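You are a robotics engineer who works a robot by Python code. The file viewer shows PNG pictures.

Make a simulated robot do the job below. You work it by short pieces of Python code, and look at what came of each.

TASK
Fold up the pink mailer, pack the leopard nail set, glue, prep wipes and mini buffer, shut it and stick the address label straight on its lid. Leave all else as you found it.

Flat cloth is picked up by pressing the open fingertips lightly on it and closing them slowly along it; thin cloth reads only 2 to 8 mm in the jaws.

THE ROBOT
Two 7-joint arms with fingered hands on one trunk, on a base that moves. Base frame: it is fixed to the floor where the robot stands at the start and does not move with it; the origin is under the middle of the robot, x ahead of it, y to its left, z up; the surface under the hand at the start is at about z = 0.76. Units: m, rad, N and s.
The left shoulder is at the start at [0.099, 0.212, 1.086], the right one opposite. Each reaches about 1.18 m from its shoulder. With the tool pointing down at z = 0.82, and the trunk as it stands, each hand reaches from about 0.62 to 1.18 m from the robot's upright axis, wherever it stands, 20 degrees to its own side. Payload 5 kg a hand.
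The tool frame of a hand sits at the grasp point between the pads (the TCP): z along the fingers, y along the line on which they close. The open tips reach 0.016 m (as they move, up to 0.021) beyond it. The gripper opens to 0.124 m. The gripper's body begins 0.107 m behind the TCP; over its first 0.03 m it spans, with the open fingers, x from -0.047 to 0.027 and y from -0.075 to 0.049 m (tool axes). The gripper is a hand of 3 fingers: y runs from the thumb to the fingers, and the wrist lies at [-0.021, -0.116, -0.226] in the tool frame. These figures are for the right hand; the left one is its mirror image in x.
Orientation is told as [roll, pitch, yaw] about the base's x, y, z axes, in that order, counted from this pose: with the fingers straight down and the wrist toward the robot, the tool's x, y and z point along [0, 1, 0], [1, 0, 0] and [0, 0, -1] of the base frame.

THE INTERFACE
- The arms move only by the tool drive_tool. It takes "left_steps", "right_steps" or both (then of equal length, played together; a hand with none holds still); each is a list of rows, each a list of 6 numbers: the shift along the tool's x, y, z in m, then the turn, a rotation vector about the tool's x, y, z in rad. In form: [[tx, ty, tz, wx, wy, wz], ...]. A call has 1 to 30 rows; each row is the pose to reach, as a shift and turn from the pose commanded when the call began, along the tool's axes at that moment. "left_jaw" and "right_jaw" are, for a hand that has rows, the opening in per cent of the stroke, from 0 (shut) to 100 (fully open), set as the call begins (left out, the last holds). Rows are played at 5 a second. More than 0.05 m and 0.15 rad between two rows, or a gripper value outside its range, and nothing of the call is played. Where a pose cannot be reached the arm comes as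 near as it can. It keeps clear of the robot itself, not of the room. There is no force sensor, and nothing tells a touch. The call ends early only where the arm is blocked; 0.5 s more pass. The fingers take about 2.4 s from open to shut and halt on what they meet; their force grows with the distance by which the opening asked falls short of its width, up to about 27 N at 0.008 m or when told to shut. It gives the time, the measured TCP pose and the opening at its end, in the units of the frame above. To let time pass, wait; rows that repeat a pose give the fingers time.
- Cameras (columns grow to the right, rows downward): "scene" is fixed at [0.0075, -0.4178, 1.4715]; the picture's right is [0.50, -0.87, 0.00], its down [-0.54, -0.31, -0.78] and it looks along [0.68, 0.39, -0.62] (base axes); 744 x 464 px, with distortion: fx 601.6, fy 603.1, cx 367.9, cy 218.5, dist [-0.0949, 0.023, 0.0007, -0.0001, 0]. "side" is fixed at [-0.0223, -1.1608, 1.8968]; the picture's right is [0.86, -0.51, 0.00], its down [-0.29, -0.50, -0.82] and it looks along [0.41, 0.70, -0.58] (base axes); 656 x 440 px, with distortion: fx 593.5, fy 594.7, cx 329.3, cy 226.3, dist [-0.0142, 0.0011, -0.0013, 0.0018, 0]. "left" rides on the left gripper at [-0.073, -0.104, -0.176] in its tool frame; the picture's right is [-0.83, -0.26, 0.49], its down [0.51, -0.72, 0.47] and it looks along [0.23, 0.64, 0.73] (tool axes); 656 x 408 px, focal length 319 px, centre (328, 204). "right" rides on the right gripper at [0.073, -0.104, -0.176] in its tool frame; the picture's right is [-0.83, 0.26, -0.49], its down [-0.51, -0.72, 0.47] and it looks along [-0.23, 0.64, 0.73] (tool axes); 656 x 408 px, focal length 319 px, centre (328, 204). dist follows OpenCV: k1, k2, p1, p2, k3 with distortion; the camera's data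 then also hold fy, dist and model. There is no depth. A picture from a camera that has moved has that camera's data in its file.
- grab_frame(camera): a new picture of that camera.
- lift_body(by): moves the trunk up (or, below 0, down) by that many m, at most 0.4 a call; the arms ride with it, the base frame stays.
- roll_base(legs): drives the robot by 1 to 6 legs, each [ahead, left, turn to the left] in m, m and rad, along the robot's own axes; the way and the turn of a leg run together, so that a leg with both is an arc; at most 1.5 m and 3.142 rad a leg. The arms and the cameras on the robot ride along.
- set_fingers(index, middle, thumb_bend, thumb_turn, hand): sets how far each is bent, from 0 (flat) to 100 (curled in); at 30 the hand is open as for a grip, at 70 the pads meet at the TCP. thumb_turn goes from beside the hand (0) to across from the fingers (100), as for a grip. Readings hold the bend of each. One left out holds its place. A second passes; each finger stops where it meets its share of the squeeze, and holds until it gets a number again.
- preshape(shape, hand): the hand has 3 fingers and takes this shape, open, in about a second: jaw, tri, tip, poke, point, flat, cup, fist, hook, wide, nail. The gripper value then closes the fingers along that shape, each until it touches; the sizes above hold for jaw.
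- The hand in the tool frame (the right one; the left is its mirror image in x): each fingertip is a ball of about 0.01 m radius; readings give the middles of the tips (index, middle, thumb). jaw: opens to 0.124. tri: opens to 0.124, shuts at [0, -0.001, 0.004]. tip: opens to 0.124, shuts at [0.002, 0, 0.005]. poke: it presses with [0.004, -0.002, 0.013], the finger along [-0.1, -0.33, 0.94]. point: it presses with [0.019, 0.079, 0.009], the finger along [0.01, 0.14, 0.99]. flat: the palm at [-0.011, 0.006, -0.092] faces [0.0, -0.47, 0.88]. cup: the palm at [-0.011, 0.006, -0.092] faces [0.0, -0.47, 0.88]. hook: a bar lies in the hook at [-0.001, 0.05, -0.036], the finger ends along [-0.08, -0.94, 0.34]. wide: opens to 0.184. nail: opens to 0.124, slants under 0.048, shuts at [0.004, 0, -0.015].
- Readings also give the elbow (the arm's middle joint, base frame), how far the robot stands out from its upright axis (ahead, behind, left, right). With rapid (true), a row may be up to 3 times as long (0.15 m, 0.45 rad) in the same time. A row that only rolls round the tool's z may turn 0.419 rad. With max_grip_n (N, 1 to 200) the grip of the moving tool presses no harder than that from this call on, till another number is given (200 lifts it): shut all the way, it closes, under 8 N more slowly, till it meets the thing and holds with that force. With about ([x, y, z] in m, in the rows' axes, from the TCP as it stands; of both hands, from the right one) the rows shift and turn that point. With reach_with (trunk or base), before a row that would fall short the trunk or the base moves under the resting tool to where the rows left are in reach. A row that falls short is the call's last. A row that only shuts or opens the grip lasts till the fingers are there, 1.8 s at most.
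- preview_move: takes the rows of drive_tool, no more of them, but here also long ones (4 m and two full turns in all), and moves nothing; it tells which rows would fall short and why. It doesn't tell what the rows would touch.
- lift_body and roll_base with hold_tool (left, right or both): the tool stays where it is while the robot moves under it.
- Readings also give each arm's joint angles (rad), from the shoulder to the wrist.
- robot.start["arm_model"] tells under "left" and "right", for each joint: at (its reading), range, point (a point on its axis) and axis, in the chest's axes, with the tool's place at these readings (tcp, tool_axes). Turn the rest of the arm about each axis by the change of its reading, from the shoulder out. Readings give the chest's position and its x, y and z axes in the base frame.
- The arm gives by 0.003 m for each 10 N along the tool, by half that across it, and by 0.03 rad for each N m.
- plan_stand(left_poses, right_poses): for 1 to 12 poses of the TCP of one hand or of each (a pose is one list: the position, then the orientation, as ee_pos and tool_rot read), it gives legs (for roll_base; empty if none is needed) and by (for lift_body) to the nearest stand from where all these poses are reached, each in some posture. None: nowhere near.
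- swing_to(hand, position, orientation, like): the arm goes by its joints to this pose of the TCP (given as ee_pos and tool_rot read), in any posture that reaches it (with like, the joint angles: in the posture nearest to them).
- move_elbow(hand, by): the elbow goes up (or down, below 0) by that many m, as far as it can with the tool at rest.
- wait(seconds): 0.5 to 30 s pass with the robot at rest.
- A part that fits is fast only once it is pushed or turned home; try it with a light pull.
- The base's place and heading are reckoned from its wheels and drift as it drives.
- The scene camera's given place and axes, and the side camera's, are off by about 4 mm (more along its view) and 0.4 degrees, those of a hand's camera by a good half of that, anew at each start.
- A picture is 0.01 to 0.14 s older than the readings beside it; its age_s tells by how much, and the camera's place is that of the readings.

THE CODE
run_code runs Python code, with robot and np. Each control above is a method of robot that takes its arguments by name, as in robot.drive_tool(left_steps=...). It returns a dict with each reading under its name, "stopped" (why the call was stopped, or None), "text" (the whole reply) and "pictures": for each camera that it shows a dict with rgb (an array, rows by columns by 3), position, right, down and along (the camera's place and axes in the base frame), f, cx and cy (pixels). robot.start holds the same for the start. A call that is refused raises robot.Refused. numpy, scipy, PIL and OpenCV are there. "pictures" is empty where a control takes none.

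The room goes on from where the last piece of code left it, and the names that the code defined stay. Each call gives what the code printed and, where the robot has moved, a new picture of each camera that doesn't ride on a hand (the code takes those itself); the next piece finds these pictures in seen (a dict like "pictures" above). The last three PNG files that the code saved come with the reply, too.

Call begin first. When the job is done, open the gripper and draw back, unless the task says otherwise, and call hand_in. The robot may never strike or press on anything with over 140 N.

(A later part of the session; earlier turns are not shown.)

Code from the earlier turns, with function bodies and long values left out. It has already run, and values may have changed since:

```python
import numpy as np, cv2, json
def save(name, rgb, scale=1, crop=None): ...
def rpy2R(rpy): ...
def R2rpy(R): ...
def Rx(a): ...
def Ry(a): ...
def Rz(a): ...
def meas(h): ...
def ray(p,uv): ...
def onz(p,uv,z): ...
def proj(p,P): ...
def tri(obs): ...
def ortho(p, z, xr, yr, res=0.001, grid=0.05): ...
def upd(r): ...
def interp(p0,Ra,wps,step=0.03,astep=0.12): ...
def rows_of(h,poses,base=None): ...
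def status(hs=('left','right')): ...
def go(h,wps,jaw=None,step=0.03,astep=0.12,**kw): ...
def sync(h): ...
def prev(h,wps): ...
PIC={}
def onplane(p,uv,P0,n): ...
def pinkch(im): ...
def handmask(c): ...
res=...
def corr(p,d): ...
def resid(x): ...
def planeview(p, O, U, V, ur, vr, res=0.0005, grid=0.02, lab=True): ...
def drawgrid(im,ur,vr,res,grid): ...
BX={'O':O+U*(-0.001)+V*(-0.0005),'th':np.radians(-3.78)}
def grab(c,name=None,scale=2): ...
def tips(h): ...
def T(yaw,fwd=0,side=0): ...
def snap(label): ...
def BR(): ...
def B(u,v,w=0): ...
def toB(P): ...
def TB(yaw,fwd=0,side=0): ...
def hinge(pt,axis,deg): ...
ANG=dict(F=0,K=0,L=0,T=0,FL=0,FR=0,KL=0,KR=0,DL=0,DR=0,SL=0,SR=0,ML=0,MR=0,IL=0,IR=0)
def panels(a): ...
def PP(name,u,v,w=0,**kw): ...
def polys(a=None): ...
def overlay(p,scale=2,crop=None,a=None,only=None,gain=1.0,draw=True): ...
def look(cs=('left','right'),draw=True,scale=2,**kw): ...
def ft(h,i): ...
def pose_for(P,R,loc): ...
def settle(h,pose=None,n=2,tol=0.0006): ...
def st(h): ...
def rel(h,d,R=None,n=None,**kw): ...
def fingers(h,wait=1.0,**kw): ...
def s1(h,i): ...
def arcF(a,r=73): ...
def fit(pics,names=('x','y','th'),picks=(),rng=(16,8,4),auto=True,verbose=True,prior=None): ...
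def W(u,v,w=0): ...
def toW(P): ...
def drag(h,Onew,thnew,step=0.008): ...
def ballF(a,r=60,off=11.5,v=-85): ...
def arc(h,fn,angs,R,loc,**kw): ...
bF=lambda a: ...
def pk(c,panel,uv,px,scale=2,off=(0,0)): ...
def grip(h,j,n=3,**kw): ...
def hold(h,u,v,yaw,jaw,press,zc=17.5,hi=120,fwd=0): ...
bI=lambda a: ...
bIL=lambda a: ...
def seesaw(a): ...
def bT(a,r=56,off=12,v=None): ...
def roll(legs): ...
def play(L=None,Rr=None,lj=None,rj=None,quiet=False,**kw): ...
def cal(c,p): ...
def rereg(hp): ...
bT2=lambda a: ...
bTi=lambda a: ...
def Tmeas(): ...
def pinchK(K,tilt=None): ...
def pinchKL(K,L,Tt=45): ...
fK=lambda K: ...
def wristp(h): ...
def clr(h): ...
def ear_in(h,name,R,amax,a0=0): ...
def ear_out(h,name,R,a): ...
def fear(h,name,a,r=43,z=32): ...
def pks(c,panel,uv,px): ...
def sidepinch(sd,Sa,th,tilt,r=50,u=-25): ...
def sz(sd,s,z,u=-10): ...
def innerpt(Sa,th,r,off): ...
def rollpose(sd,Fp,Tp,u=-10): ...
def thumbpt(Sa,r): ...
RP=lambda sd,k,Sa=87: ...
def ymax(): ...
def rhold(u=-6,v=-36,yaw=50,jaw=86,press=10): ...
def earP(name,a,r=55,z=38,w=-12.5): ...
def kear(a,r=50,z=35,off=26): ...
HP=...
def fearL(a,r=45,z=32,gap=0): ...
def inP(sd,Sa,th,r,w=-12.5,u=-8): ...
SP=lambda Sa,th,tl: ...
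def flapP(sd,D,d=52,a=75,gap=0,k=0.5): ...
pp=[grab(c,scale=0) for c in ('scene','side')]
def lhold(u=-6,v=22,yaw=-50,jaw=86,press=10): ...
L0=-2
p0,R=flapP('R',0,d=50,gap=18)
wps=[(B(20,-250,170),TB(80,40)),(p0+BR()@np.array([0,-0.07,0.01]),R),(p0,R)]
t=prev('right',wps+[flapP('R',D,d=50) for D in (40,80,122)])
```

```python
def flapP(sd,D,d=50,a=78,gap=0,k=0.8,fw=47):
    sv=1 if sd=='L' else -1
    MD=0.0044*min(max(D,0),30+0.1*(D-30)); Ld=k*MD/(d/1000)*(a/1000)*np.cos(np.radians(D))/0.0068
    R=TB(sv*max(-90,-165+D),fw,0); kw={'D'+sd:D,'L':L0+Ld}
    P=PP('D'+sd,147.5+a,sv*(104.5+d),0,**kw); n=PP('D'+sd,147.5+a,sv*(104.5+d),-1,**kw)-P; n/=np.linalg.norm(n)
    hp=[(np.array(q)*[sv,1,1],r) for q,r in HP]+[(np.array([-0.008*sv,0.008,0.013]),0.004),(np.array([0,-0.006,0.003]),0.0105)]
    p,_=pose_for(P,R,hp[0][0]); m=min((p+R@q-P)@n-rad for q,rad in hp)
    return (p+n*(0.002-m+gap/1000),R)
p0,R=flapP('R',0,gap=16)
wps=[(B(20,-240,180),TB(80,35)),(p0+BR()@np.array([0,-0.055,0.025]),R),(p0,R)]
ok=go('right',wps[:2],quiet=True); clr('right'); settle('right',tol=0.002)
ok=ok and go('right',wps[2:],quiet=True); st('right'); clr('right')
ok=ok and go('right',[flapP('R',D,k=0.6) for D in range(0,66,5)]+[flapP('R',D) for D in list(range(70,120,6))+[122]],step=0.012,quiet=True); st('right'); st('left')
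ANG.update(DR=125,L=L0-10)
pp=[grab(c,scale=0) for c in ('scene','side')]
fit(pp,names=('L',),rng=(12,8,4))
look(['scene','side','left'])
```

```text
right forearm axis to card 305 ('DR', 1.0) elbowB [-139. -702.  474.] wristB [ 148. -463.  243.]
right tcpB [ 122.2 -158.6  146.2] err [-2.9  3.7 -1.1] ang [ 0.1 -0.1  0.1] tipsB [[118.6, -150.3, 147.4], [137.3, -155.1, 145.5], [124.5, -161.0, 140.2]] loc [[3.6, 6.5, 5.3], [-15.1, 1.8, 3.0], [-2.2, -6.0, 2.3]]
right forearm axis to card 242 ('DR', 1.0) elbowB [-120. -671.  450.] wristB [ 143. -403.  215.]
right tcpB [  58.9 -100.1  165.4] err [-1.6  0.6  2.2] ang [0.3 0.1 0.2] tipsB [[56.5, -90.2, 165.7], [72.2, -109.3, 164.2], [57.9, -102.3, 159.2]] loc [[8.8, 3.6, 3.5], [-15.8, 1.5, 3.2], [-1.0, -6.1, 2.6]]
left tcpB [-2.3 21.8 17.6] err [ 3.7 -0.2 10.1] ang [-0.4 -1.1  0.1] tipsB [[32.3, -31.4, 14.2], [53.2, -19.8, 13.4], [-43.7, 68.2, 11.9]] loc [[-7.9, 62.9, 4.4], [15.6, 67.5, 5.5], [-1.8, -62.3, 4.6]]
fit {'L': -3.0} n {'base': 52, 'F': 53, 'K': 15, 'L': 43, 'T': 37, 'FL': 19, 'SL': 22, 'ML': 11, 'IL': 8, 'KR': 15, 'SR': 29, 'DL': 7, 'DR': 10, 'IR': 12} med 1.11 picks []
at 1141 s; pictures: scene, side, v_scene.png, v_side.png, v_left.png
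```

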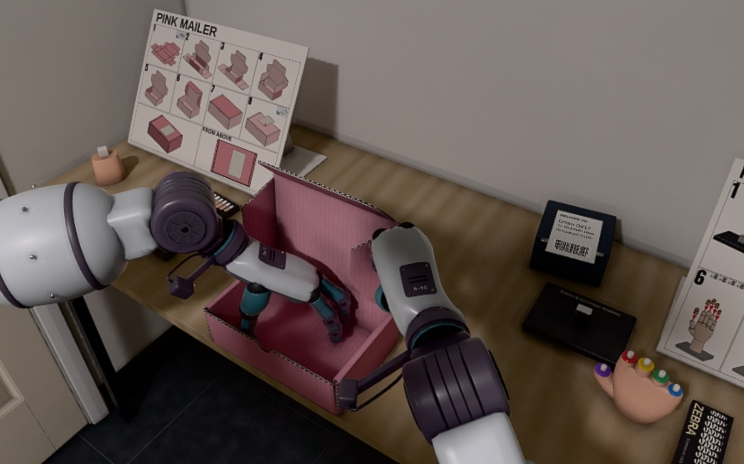

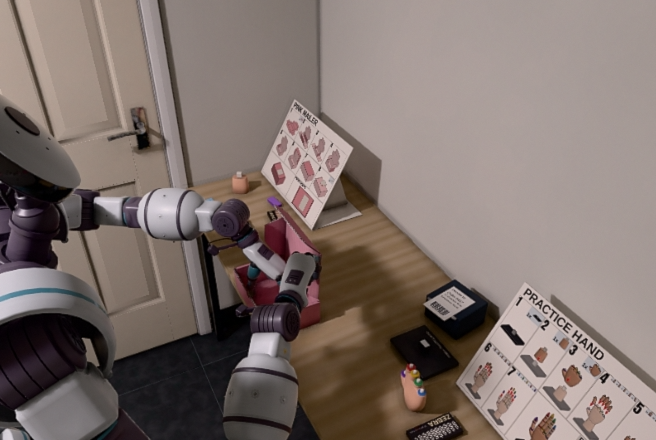

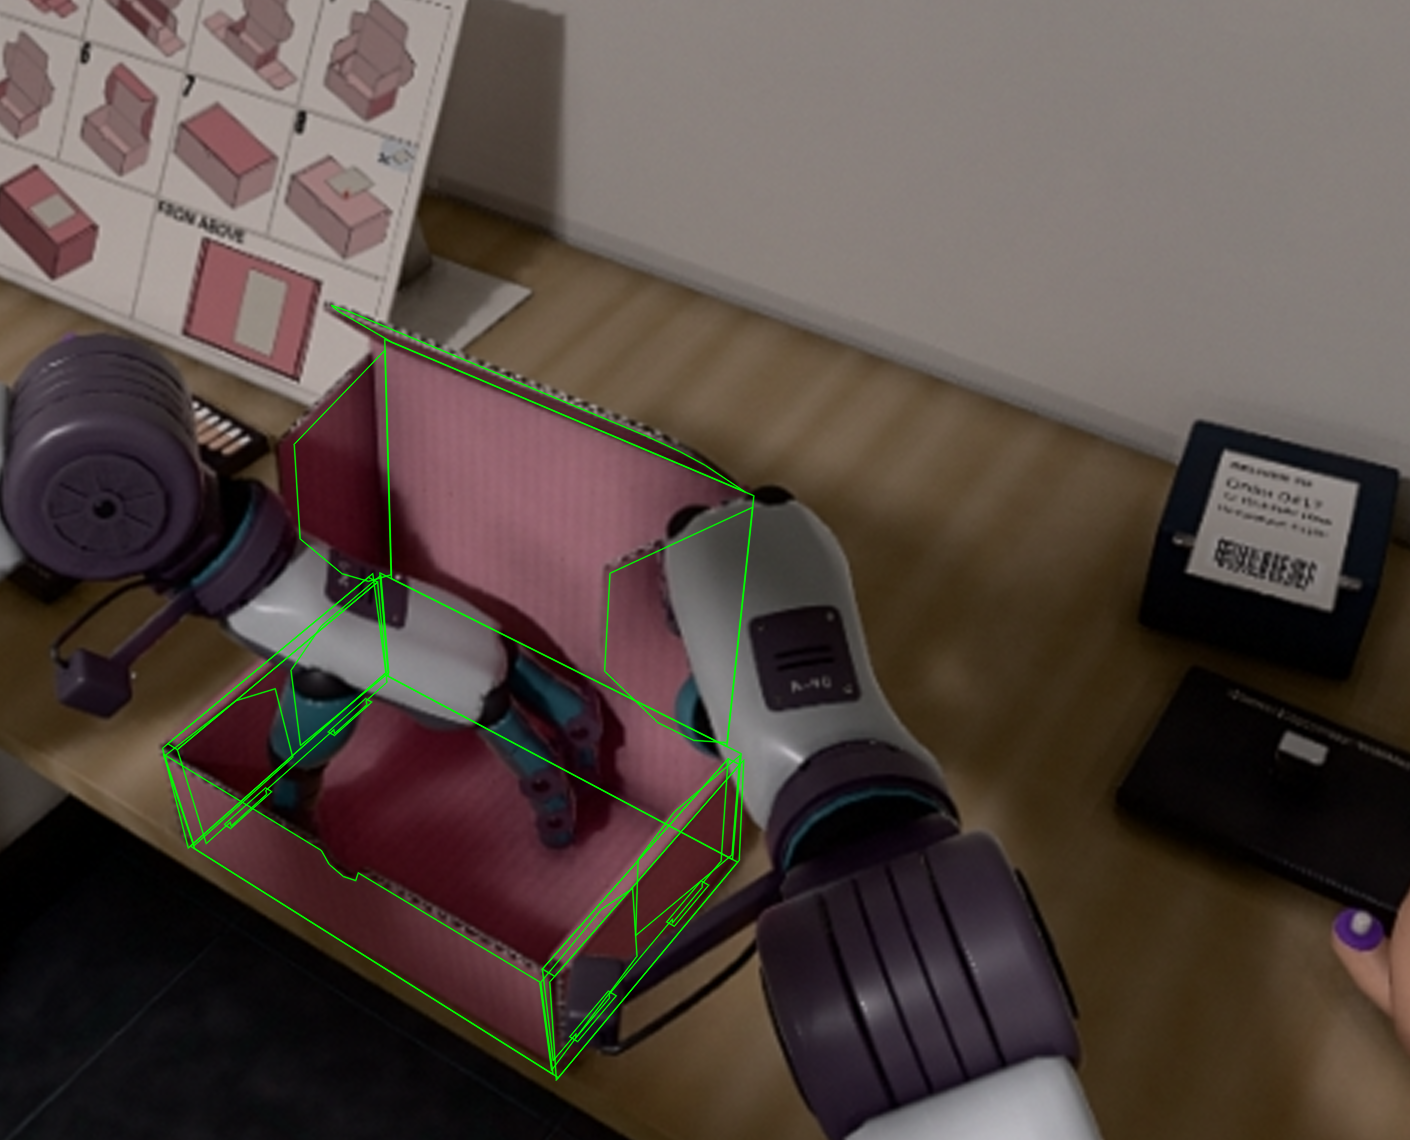

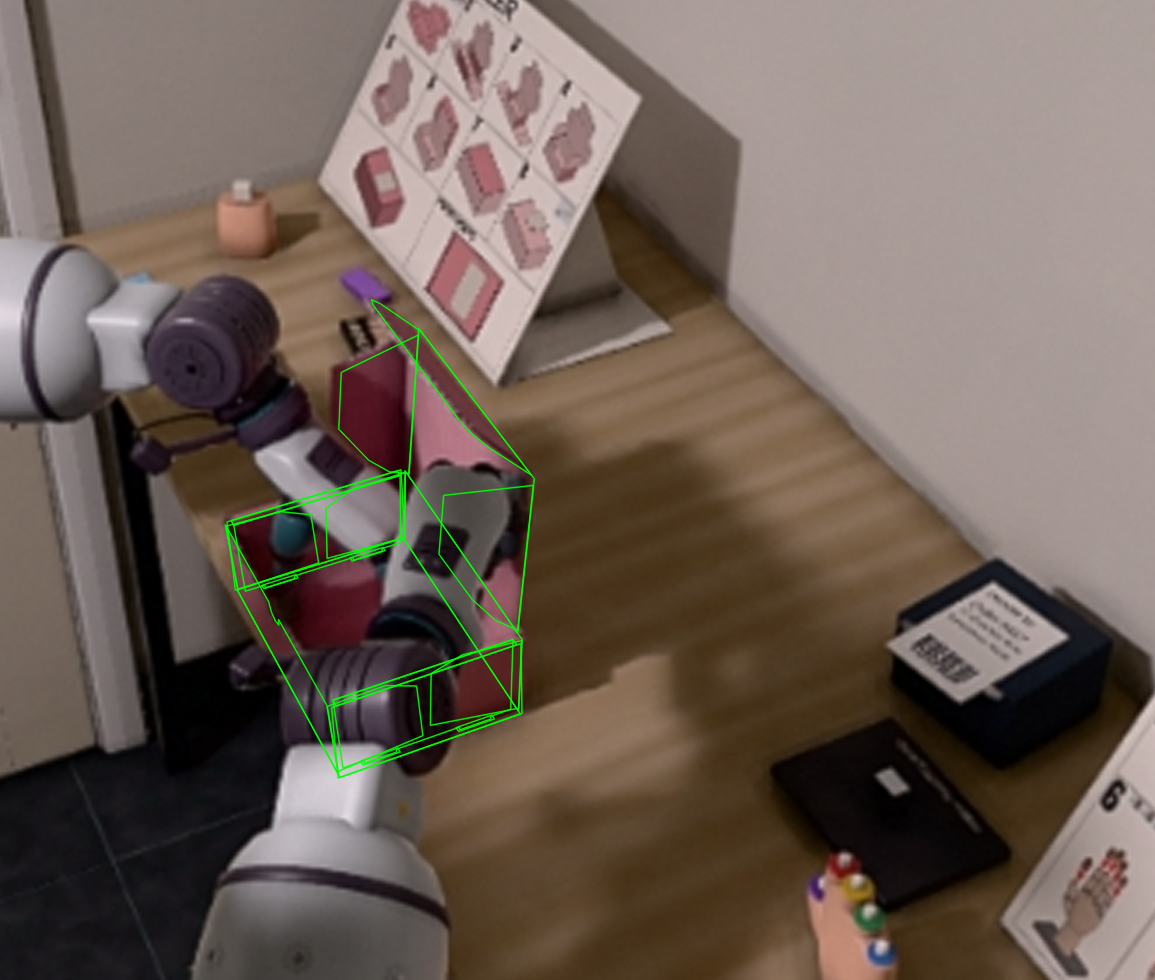

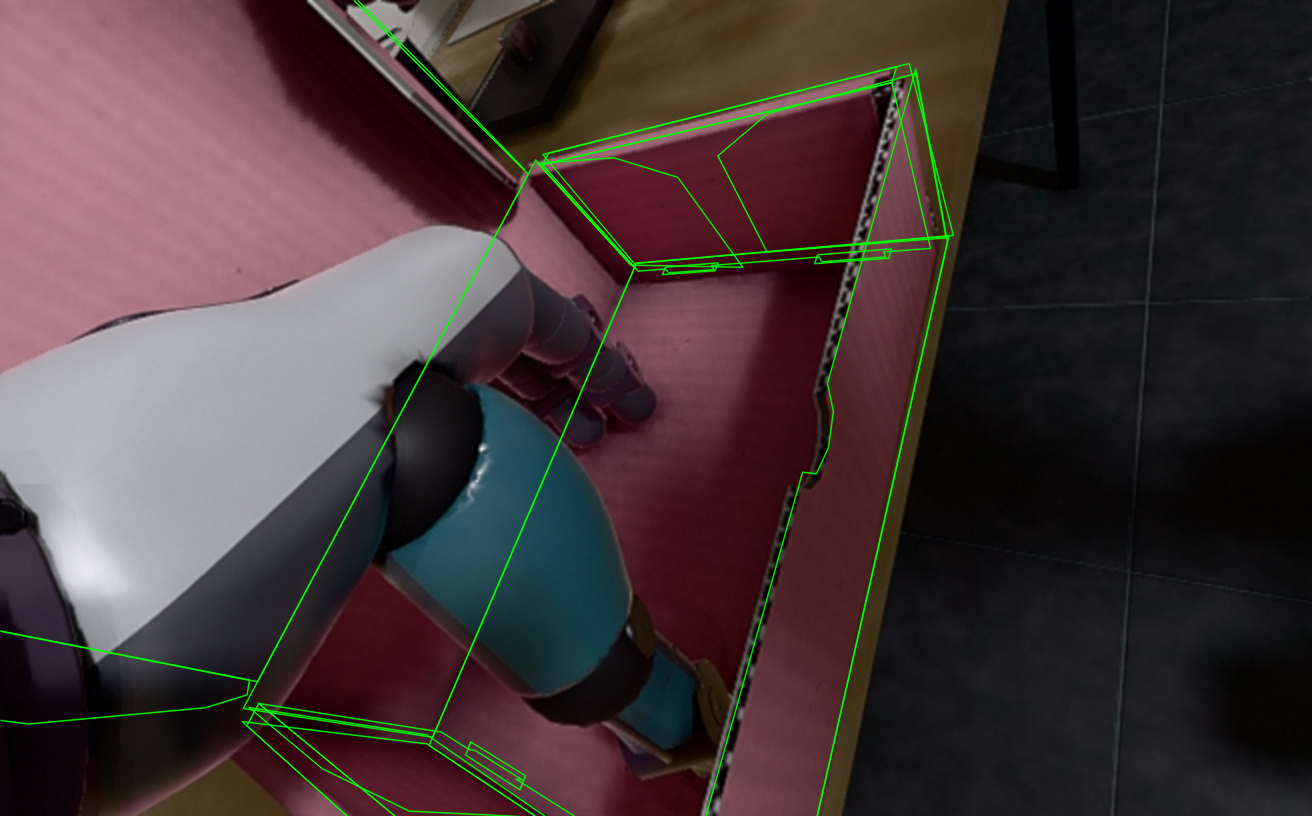

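```python
r=robot.wait(seconds=3.5); upd(r)
go('right',[flapP('R',D,k=0.8*(D>95)) for D in (116,108,100,92,84,76)],step=0.015)
st('right'); st('left')
look(['scene','side','right'])
```

```text
right pos [ 0.5023 -0.1803  0.9149] rpy [ -0.1 -47.4  84.6] err mm [-1.7  1.4  0.1] ang [ 0.4 -0.1 -0.3] gap 0.0 q [2.061, 0.75, -2.145, 1.749, 0.641, 0.621, 0.677]
right tcpB [  46.  -137.8  154.1] err [-1.8  1.2  0.1] ang [ 0.4 -0.1 -0.3] tipsB [[37.4, -131.1, 153.9], [61.9, -134.8, 153.0], [47.0, -140.0, 147.9]] loc [[8.8, 4.3, 4.9], [-15.8, 1.5, 3.2], [-1.0, -6.1, 2.6]]
left tcpB [-2.4 20.5 17.2] err [ 3.6 -1.5  9.7] ang [ 0.  -0.5 -0.2] tipsB [[30.1, -33.2, 11.7], [50.8, -18.4, 13.9], [-42.5, 68.0, 12.0]] loc [[-9.4, 62.0, 5.7], [16.0, 63.9, 3.7], [-0.5, -62.2, 4.9]]
at 1147 s; pictures: scene, side, v_scene.png, v_side.png, v_right.png
```

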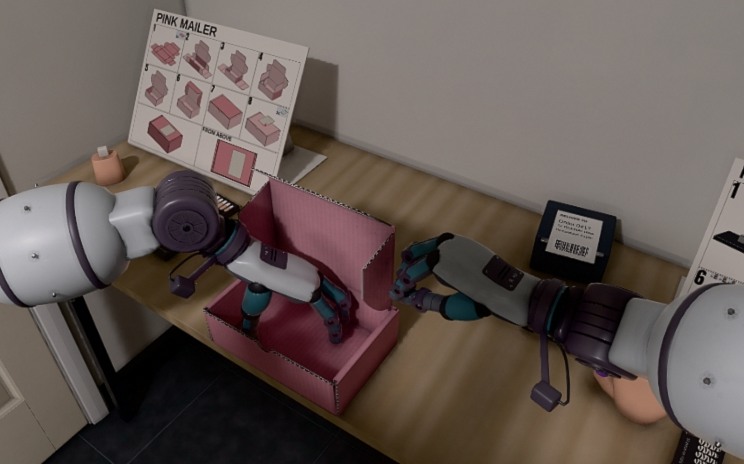

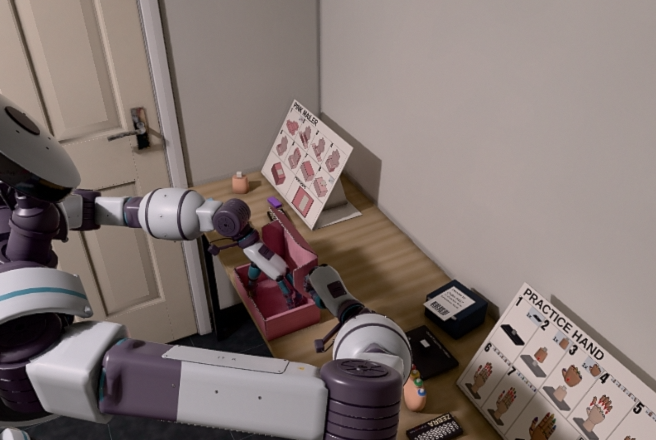

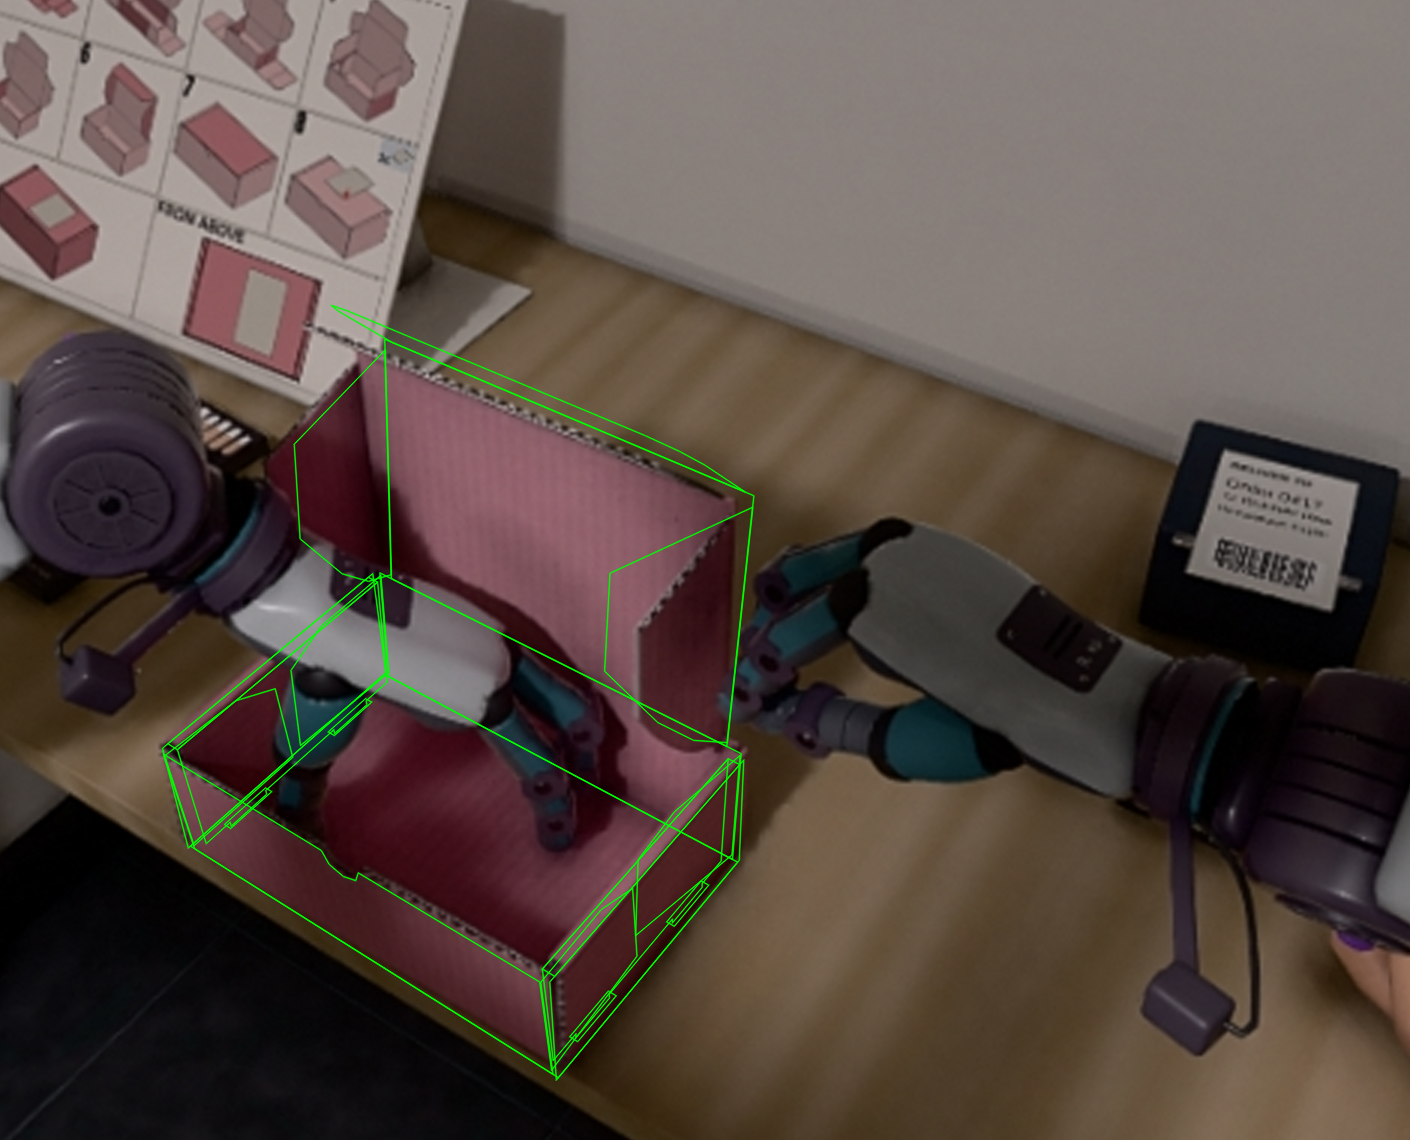

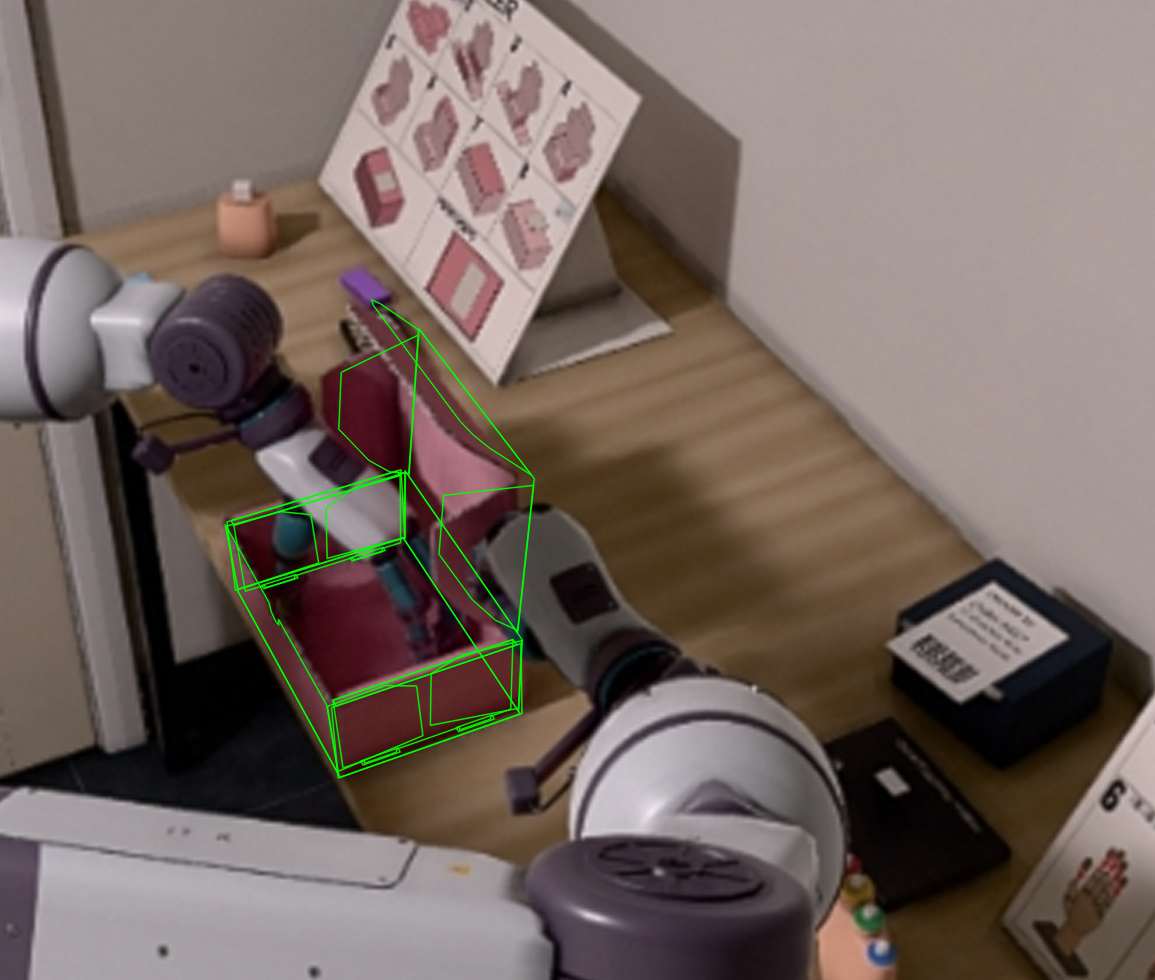

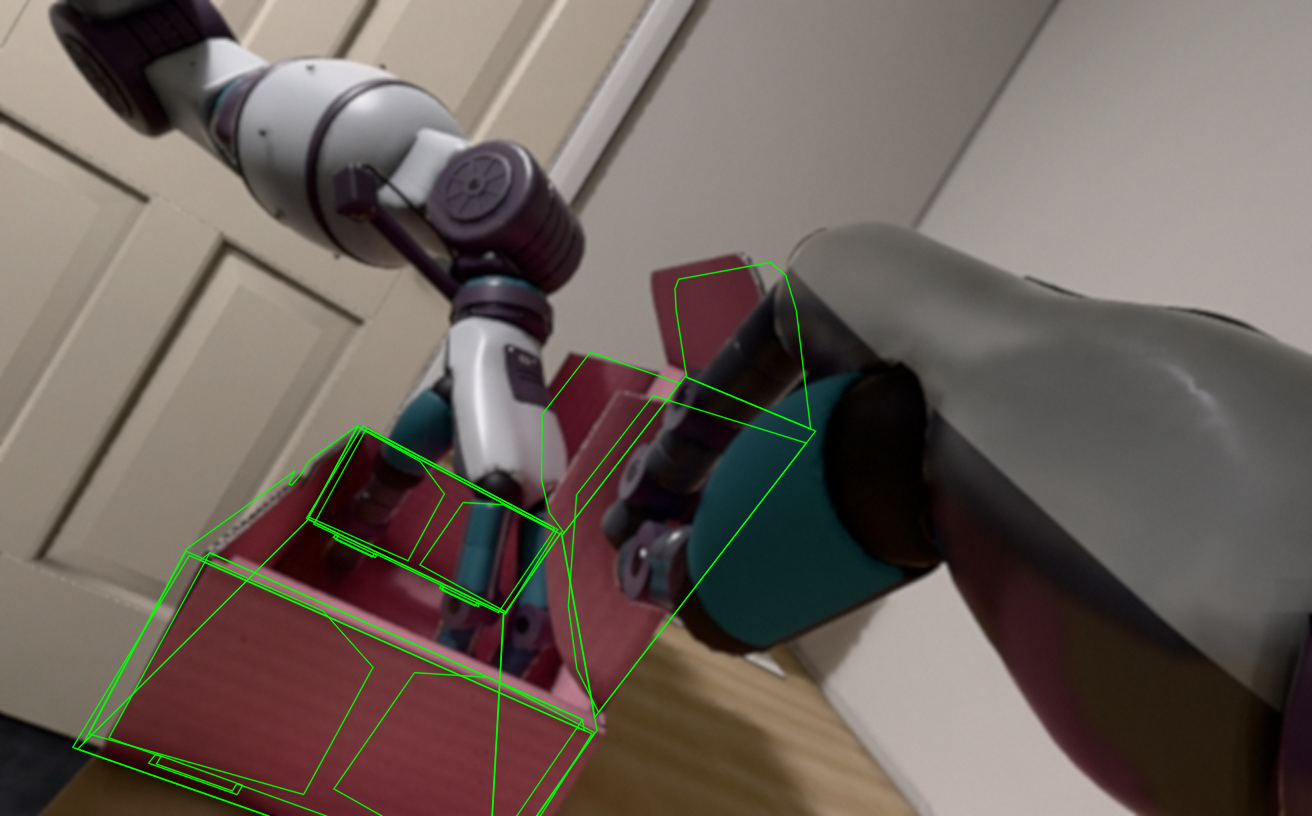

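```python
import inspect
print(ANG, BX, L0)
rel('right',(-20,-70,30),step=0.025)
look(['scene','side','right'])
```

```text
{'F': 87, 'K': 87, 'L': -3.037851583757657, 'T': 48.21873216713925, 'FL': 92, 'FR': 92, 'KL': 90, 'KR': 98, 'DL': 90, 'DR': 125, 'SL': 90, 'SR': 90, 'ML': 90, 'MR': 90, 'IL': 90, 'IR': 90} {'O': array([ 0.4665, -0.0395,  0.7608]), 'th': np.float64(-0.07330382858376185)} -2
at 1148 s; pictures: scene, side, v_scene.png, v_side.png, v_right.png
```

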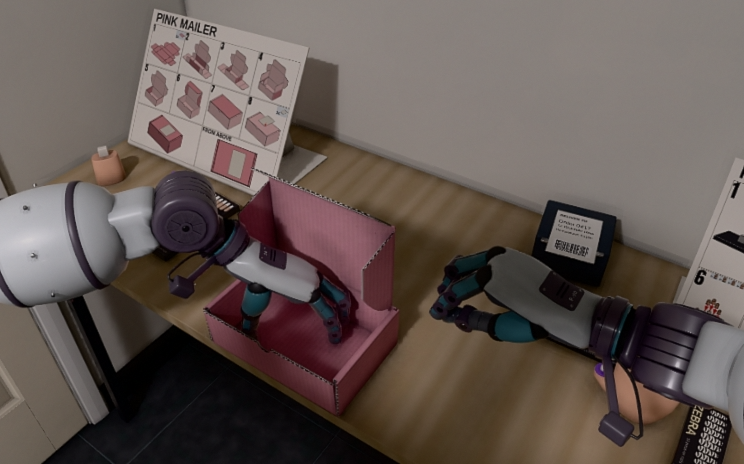

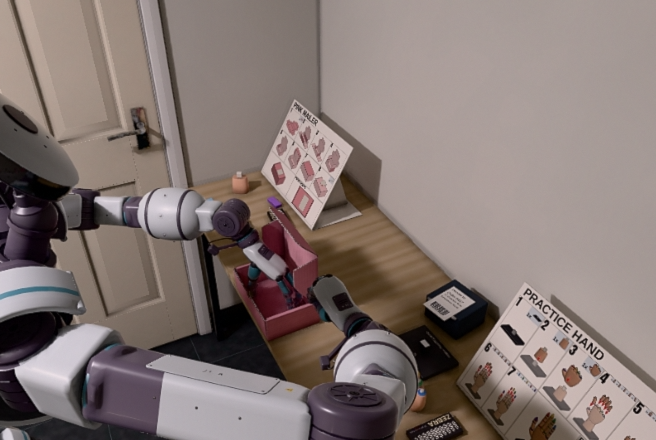

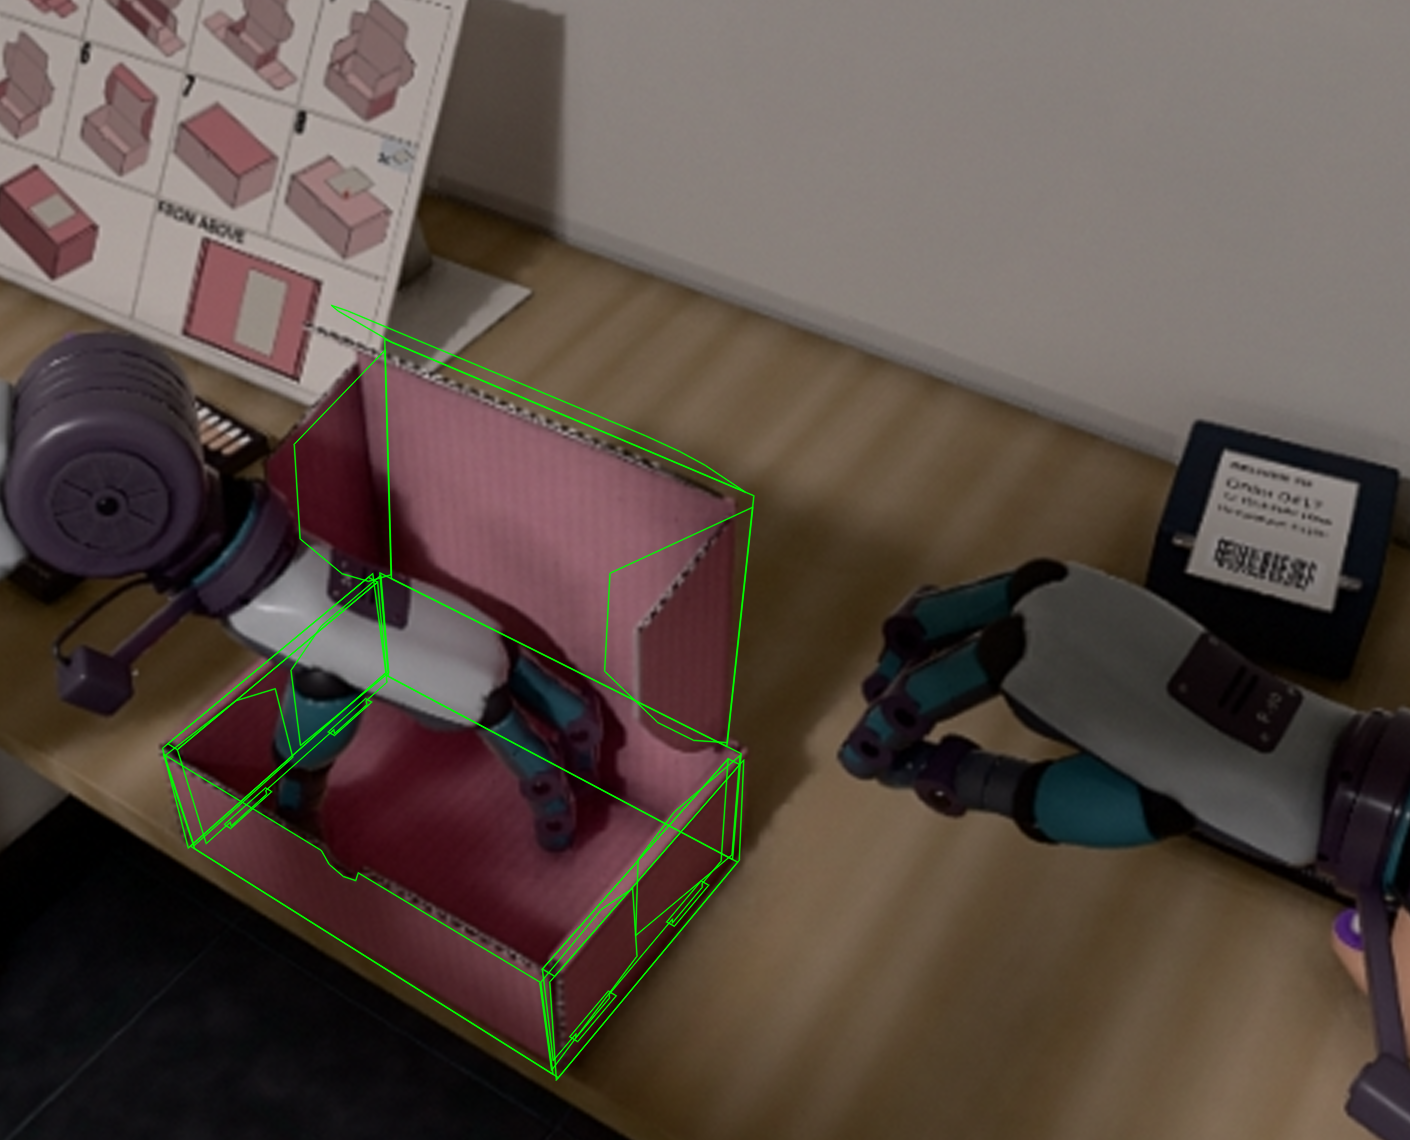

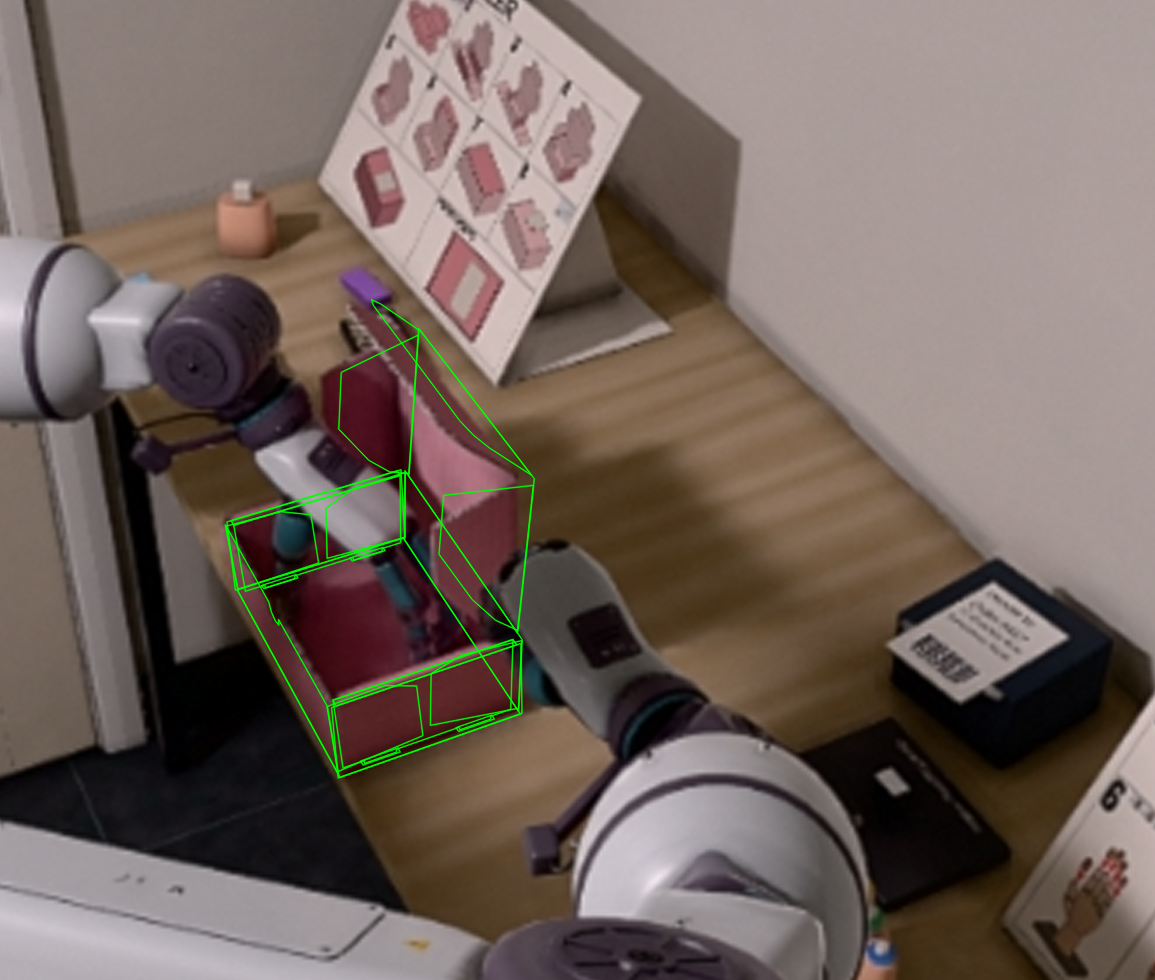

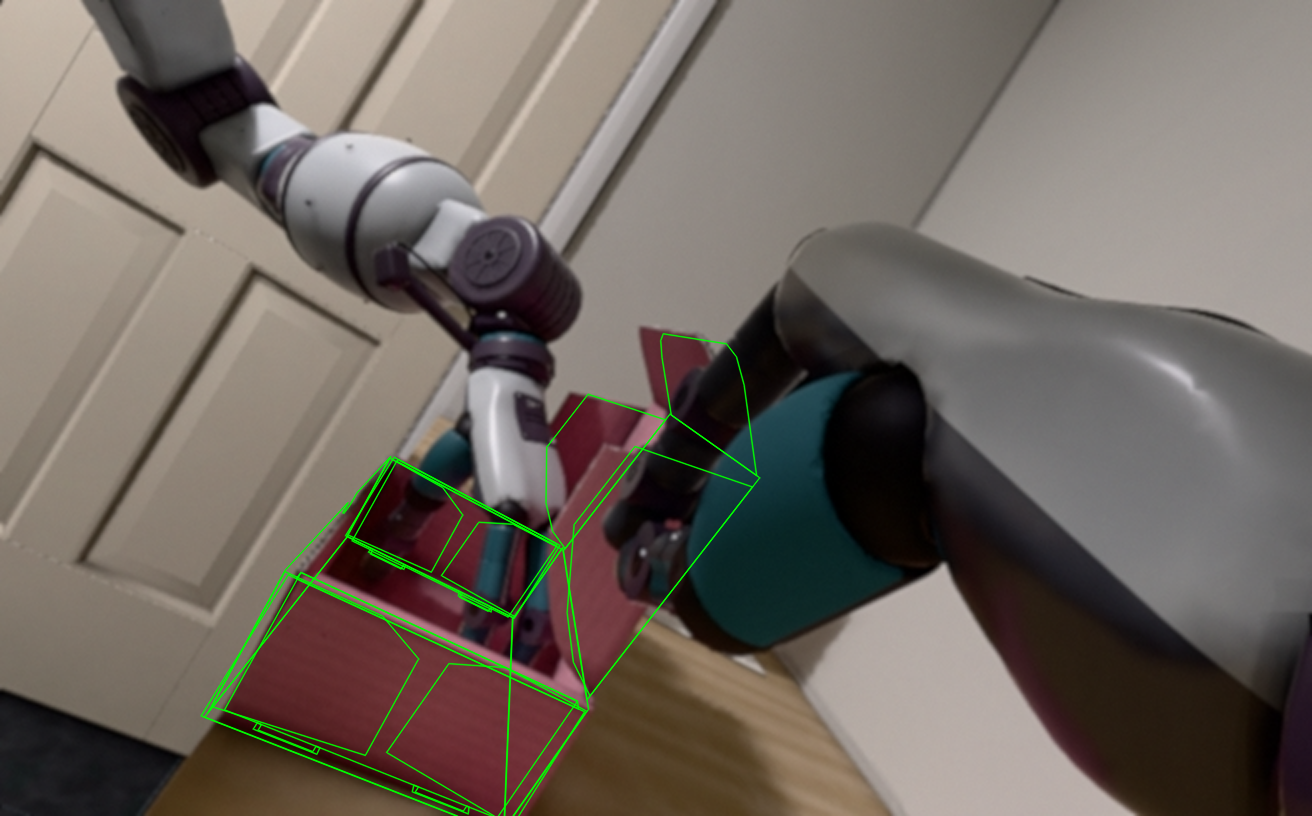

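```python
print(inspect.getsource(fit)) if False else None
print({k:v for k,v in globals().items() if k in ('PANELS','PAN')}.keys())
pl=polys()
print(type(pl), (list(pl.keys()) if isinstance(pl,dict) else len(pl)))
import pprint
for k in globals().copy():
    v=globals()[k]
    if isinstance(v,dict) and 'DL' in v and k not in('ANG',):
        print(k); 
        try: pprint.pprint({kk:v[kk] for kk in ('L','T','DL','DR')},width=200)
        except Exception as e: print(e)
```

```text
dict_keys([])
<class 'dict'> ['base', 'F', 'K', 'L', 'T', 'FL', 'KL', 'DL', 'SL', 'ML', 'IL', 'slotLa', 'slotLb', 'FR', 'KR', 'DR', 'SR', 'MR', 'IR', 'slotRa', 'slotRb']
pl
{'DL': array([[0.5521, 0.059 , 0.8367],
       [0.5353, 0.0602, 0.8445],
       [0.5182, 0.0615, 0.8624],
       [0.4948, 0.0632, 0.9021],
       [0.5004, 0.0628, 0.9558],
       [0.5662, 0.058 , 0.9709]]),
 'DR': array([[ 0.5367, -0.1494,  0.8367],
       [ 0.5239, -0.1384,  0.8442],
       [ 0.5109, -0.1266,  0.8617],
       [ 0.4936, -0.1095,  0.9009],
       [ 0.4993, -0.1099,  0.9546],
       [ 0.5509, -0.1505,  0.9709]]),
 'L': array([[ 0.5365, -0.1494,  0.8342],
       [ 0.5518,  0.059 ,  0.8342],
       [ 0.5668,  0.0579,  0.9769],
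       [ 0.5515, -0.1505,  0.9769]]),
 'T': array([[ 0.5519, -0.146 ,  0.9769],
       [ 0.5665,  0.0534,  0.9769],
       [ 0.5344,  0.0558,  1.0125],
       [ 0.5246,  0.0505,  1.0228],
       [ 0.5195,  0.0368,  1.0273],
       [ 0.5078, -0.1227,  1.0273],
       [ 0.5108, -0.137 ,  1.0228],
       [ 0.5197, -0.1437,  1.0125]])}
at 1148 s; pictures: none, as the robot has not moved
```

```python
ANG['DR']=90; ANG['L']=3
pics={c:PIC[c] for c in ('scene','side','right')}
res=fit(pics,names=('x','y','th','L','T','DL','DR'))
print(res, ANG, BX)
look(['scene','side','right'])
```

```text
Traceback (most recent call last):
  File "code122", line 3, in <module>
    res=fit(pics,names=('x','y','th','L','T','DL','DR'))
  File "code28", line 16, in fit
    H,W=p['rgb'].shape[:2]; f=cv2.GaussianBlur(np.asarray(p['rgb']).astype(np.float32),(0,0),0.7)+2; s=f.sum(2)
        ~^^^^^^^
TypeError: string indices must be integers, not 'str'
at 1148 s; pictures: none, as the robot has not moved
```

```python
pics=[PIC[c] for c in ('scene','side','right')]
res=fit(pics,names=('x','y','th','L','T','DL','DR'))
print(res, ANG, BX)
look(['scene','side','right'])
```

```text
fit {'x': 467.9, 'y': -37.5, 'th': -3.0, 'L': 2.1, 'T': 47.4, 'DL': 86.3, 'DR': 28.2} n {'base': 97, 'F': 73, 'K': 18, 'L': 56, 'T': 49, 'FL': 17, 'DL': 12, 'SL': 23, 'ML': 15, 'IL': 13, 'KR': 17, 'DR': 22, 'SR': 58, 'FR': 10, 'IR': 17} med 0.51 picks []
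None {'F': 87, 'K': 87, 'L': 2.1266777958594347, 'T': 47.4172512385689, 'FL': 92, 'FR': 92, 'KL': 90, 'KR': 98, 'DL': 86.31416206864859, 'DR': 28.21286957410922, 'SL': 90, 'SR': 90, 'ML': 90, 'MR': 90, 'IL': 90, 'IR': 90} {'O': array([ 0.4679, -0.0375,  0.7608]), 'th': np.float64(-0.051718555500060354)}
at 1148 s; pictures: v_scene.png, v_side.png, v_right.png
```

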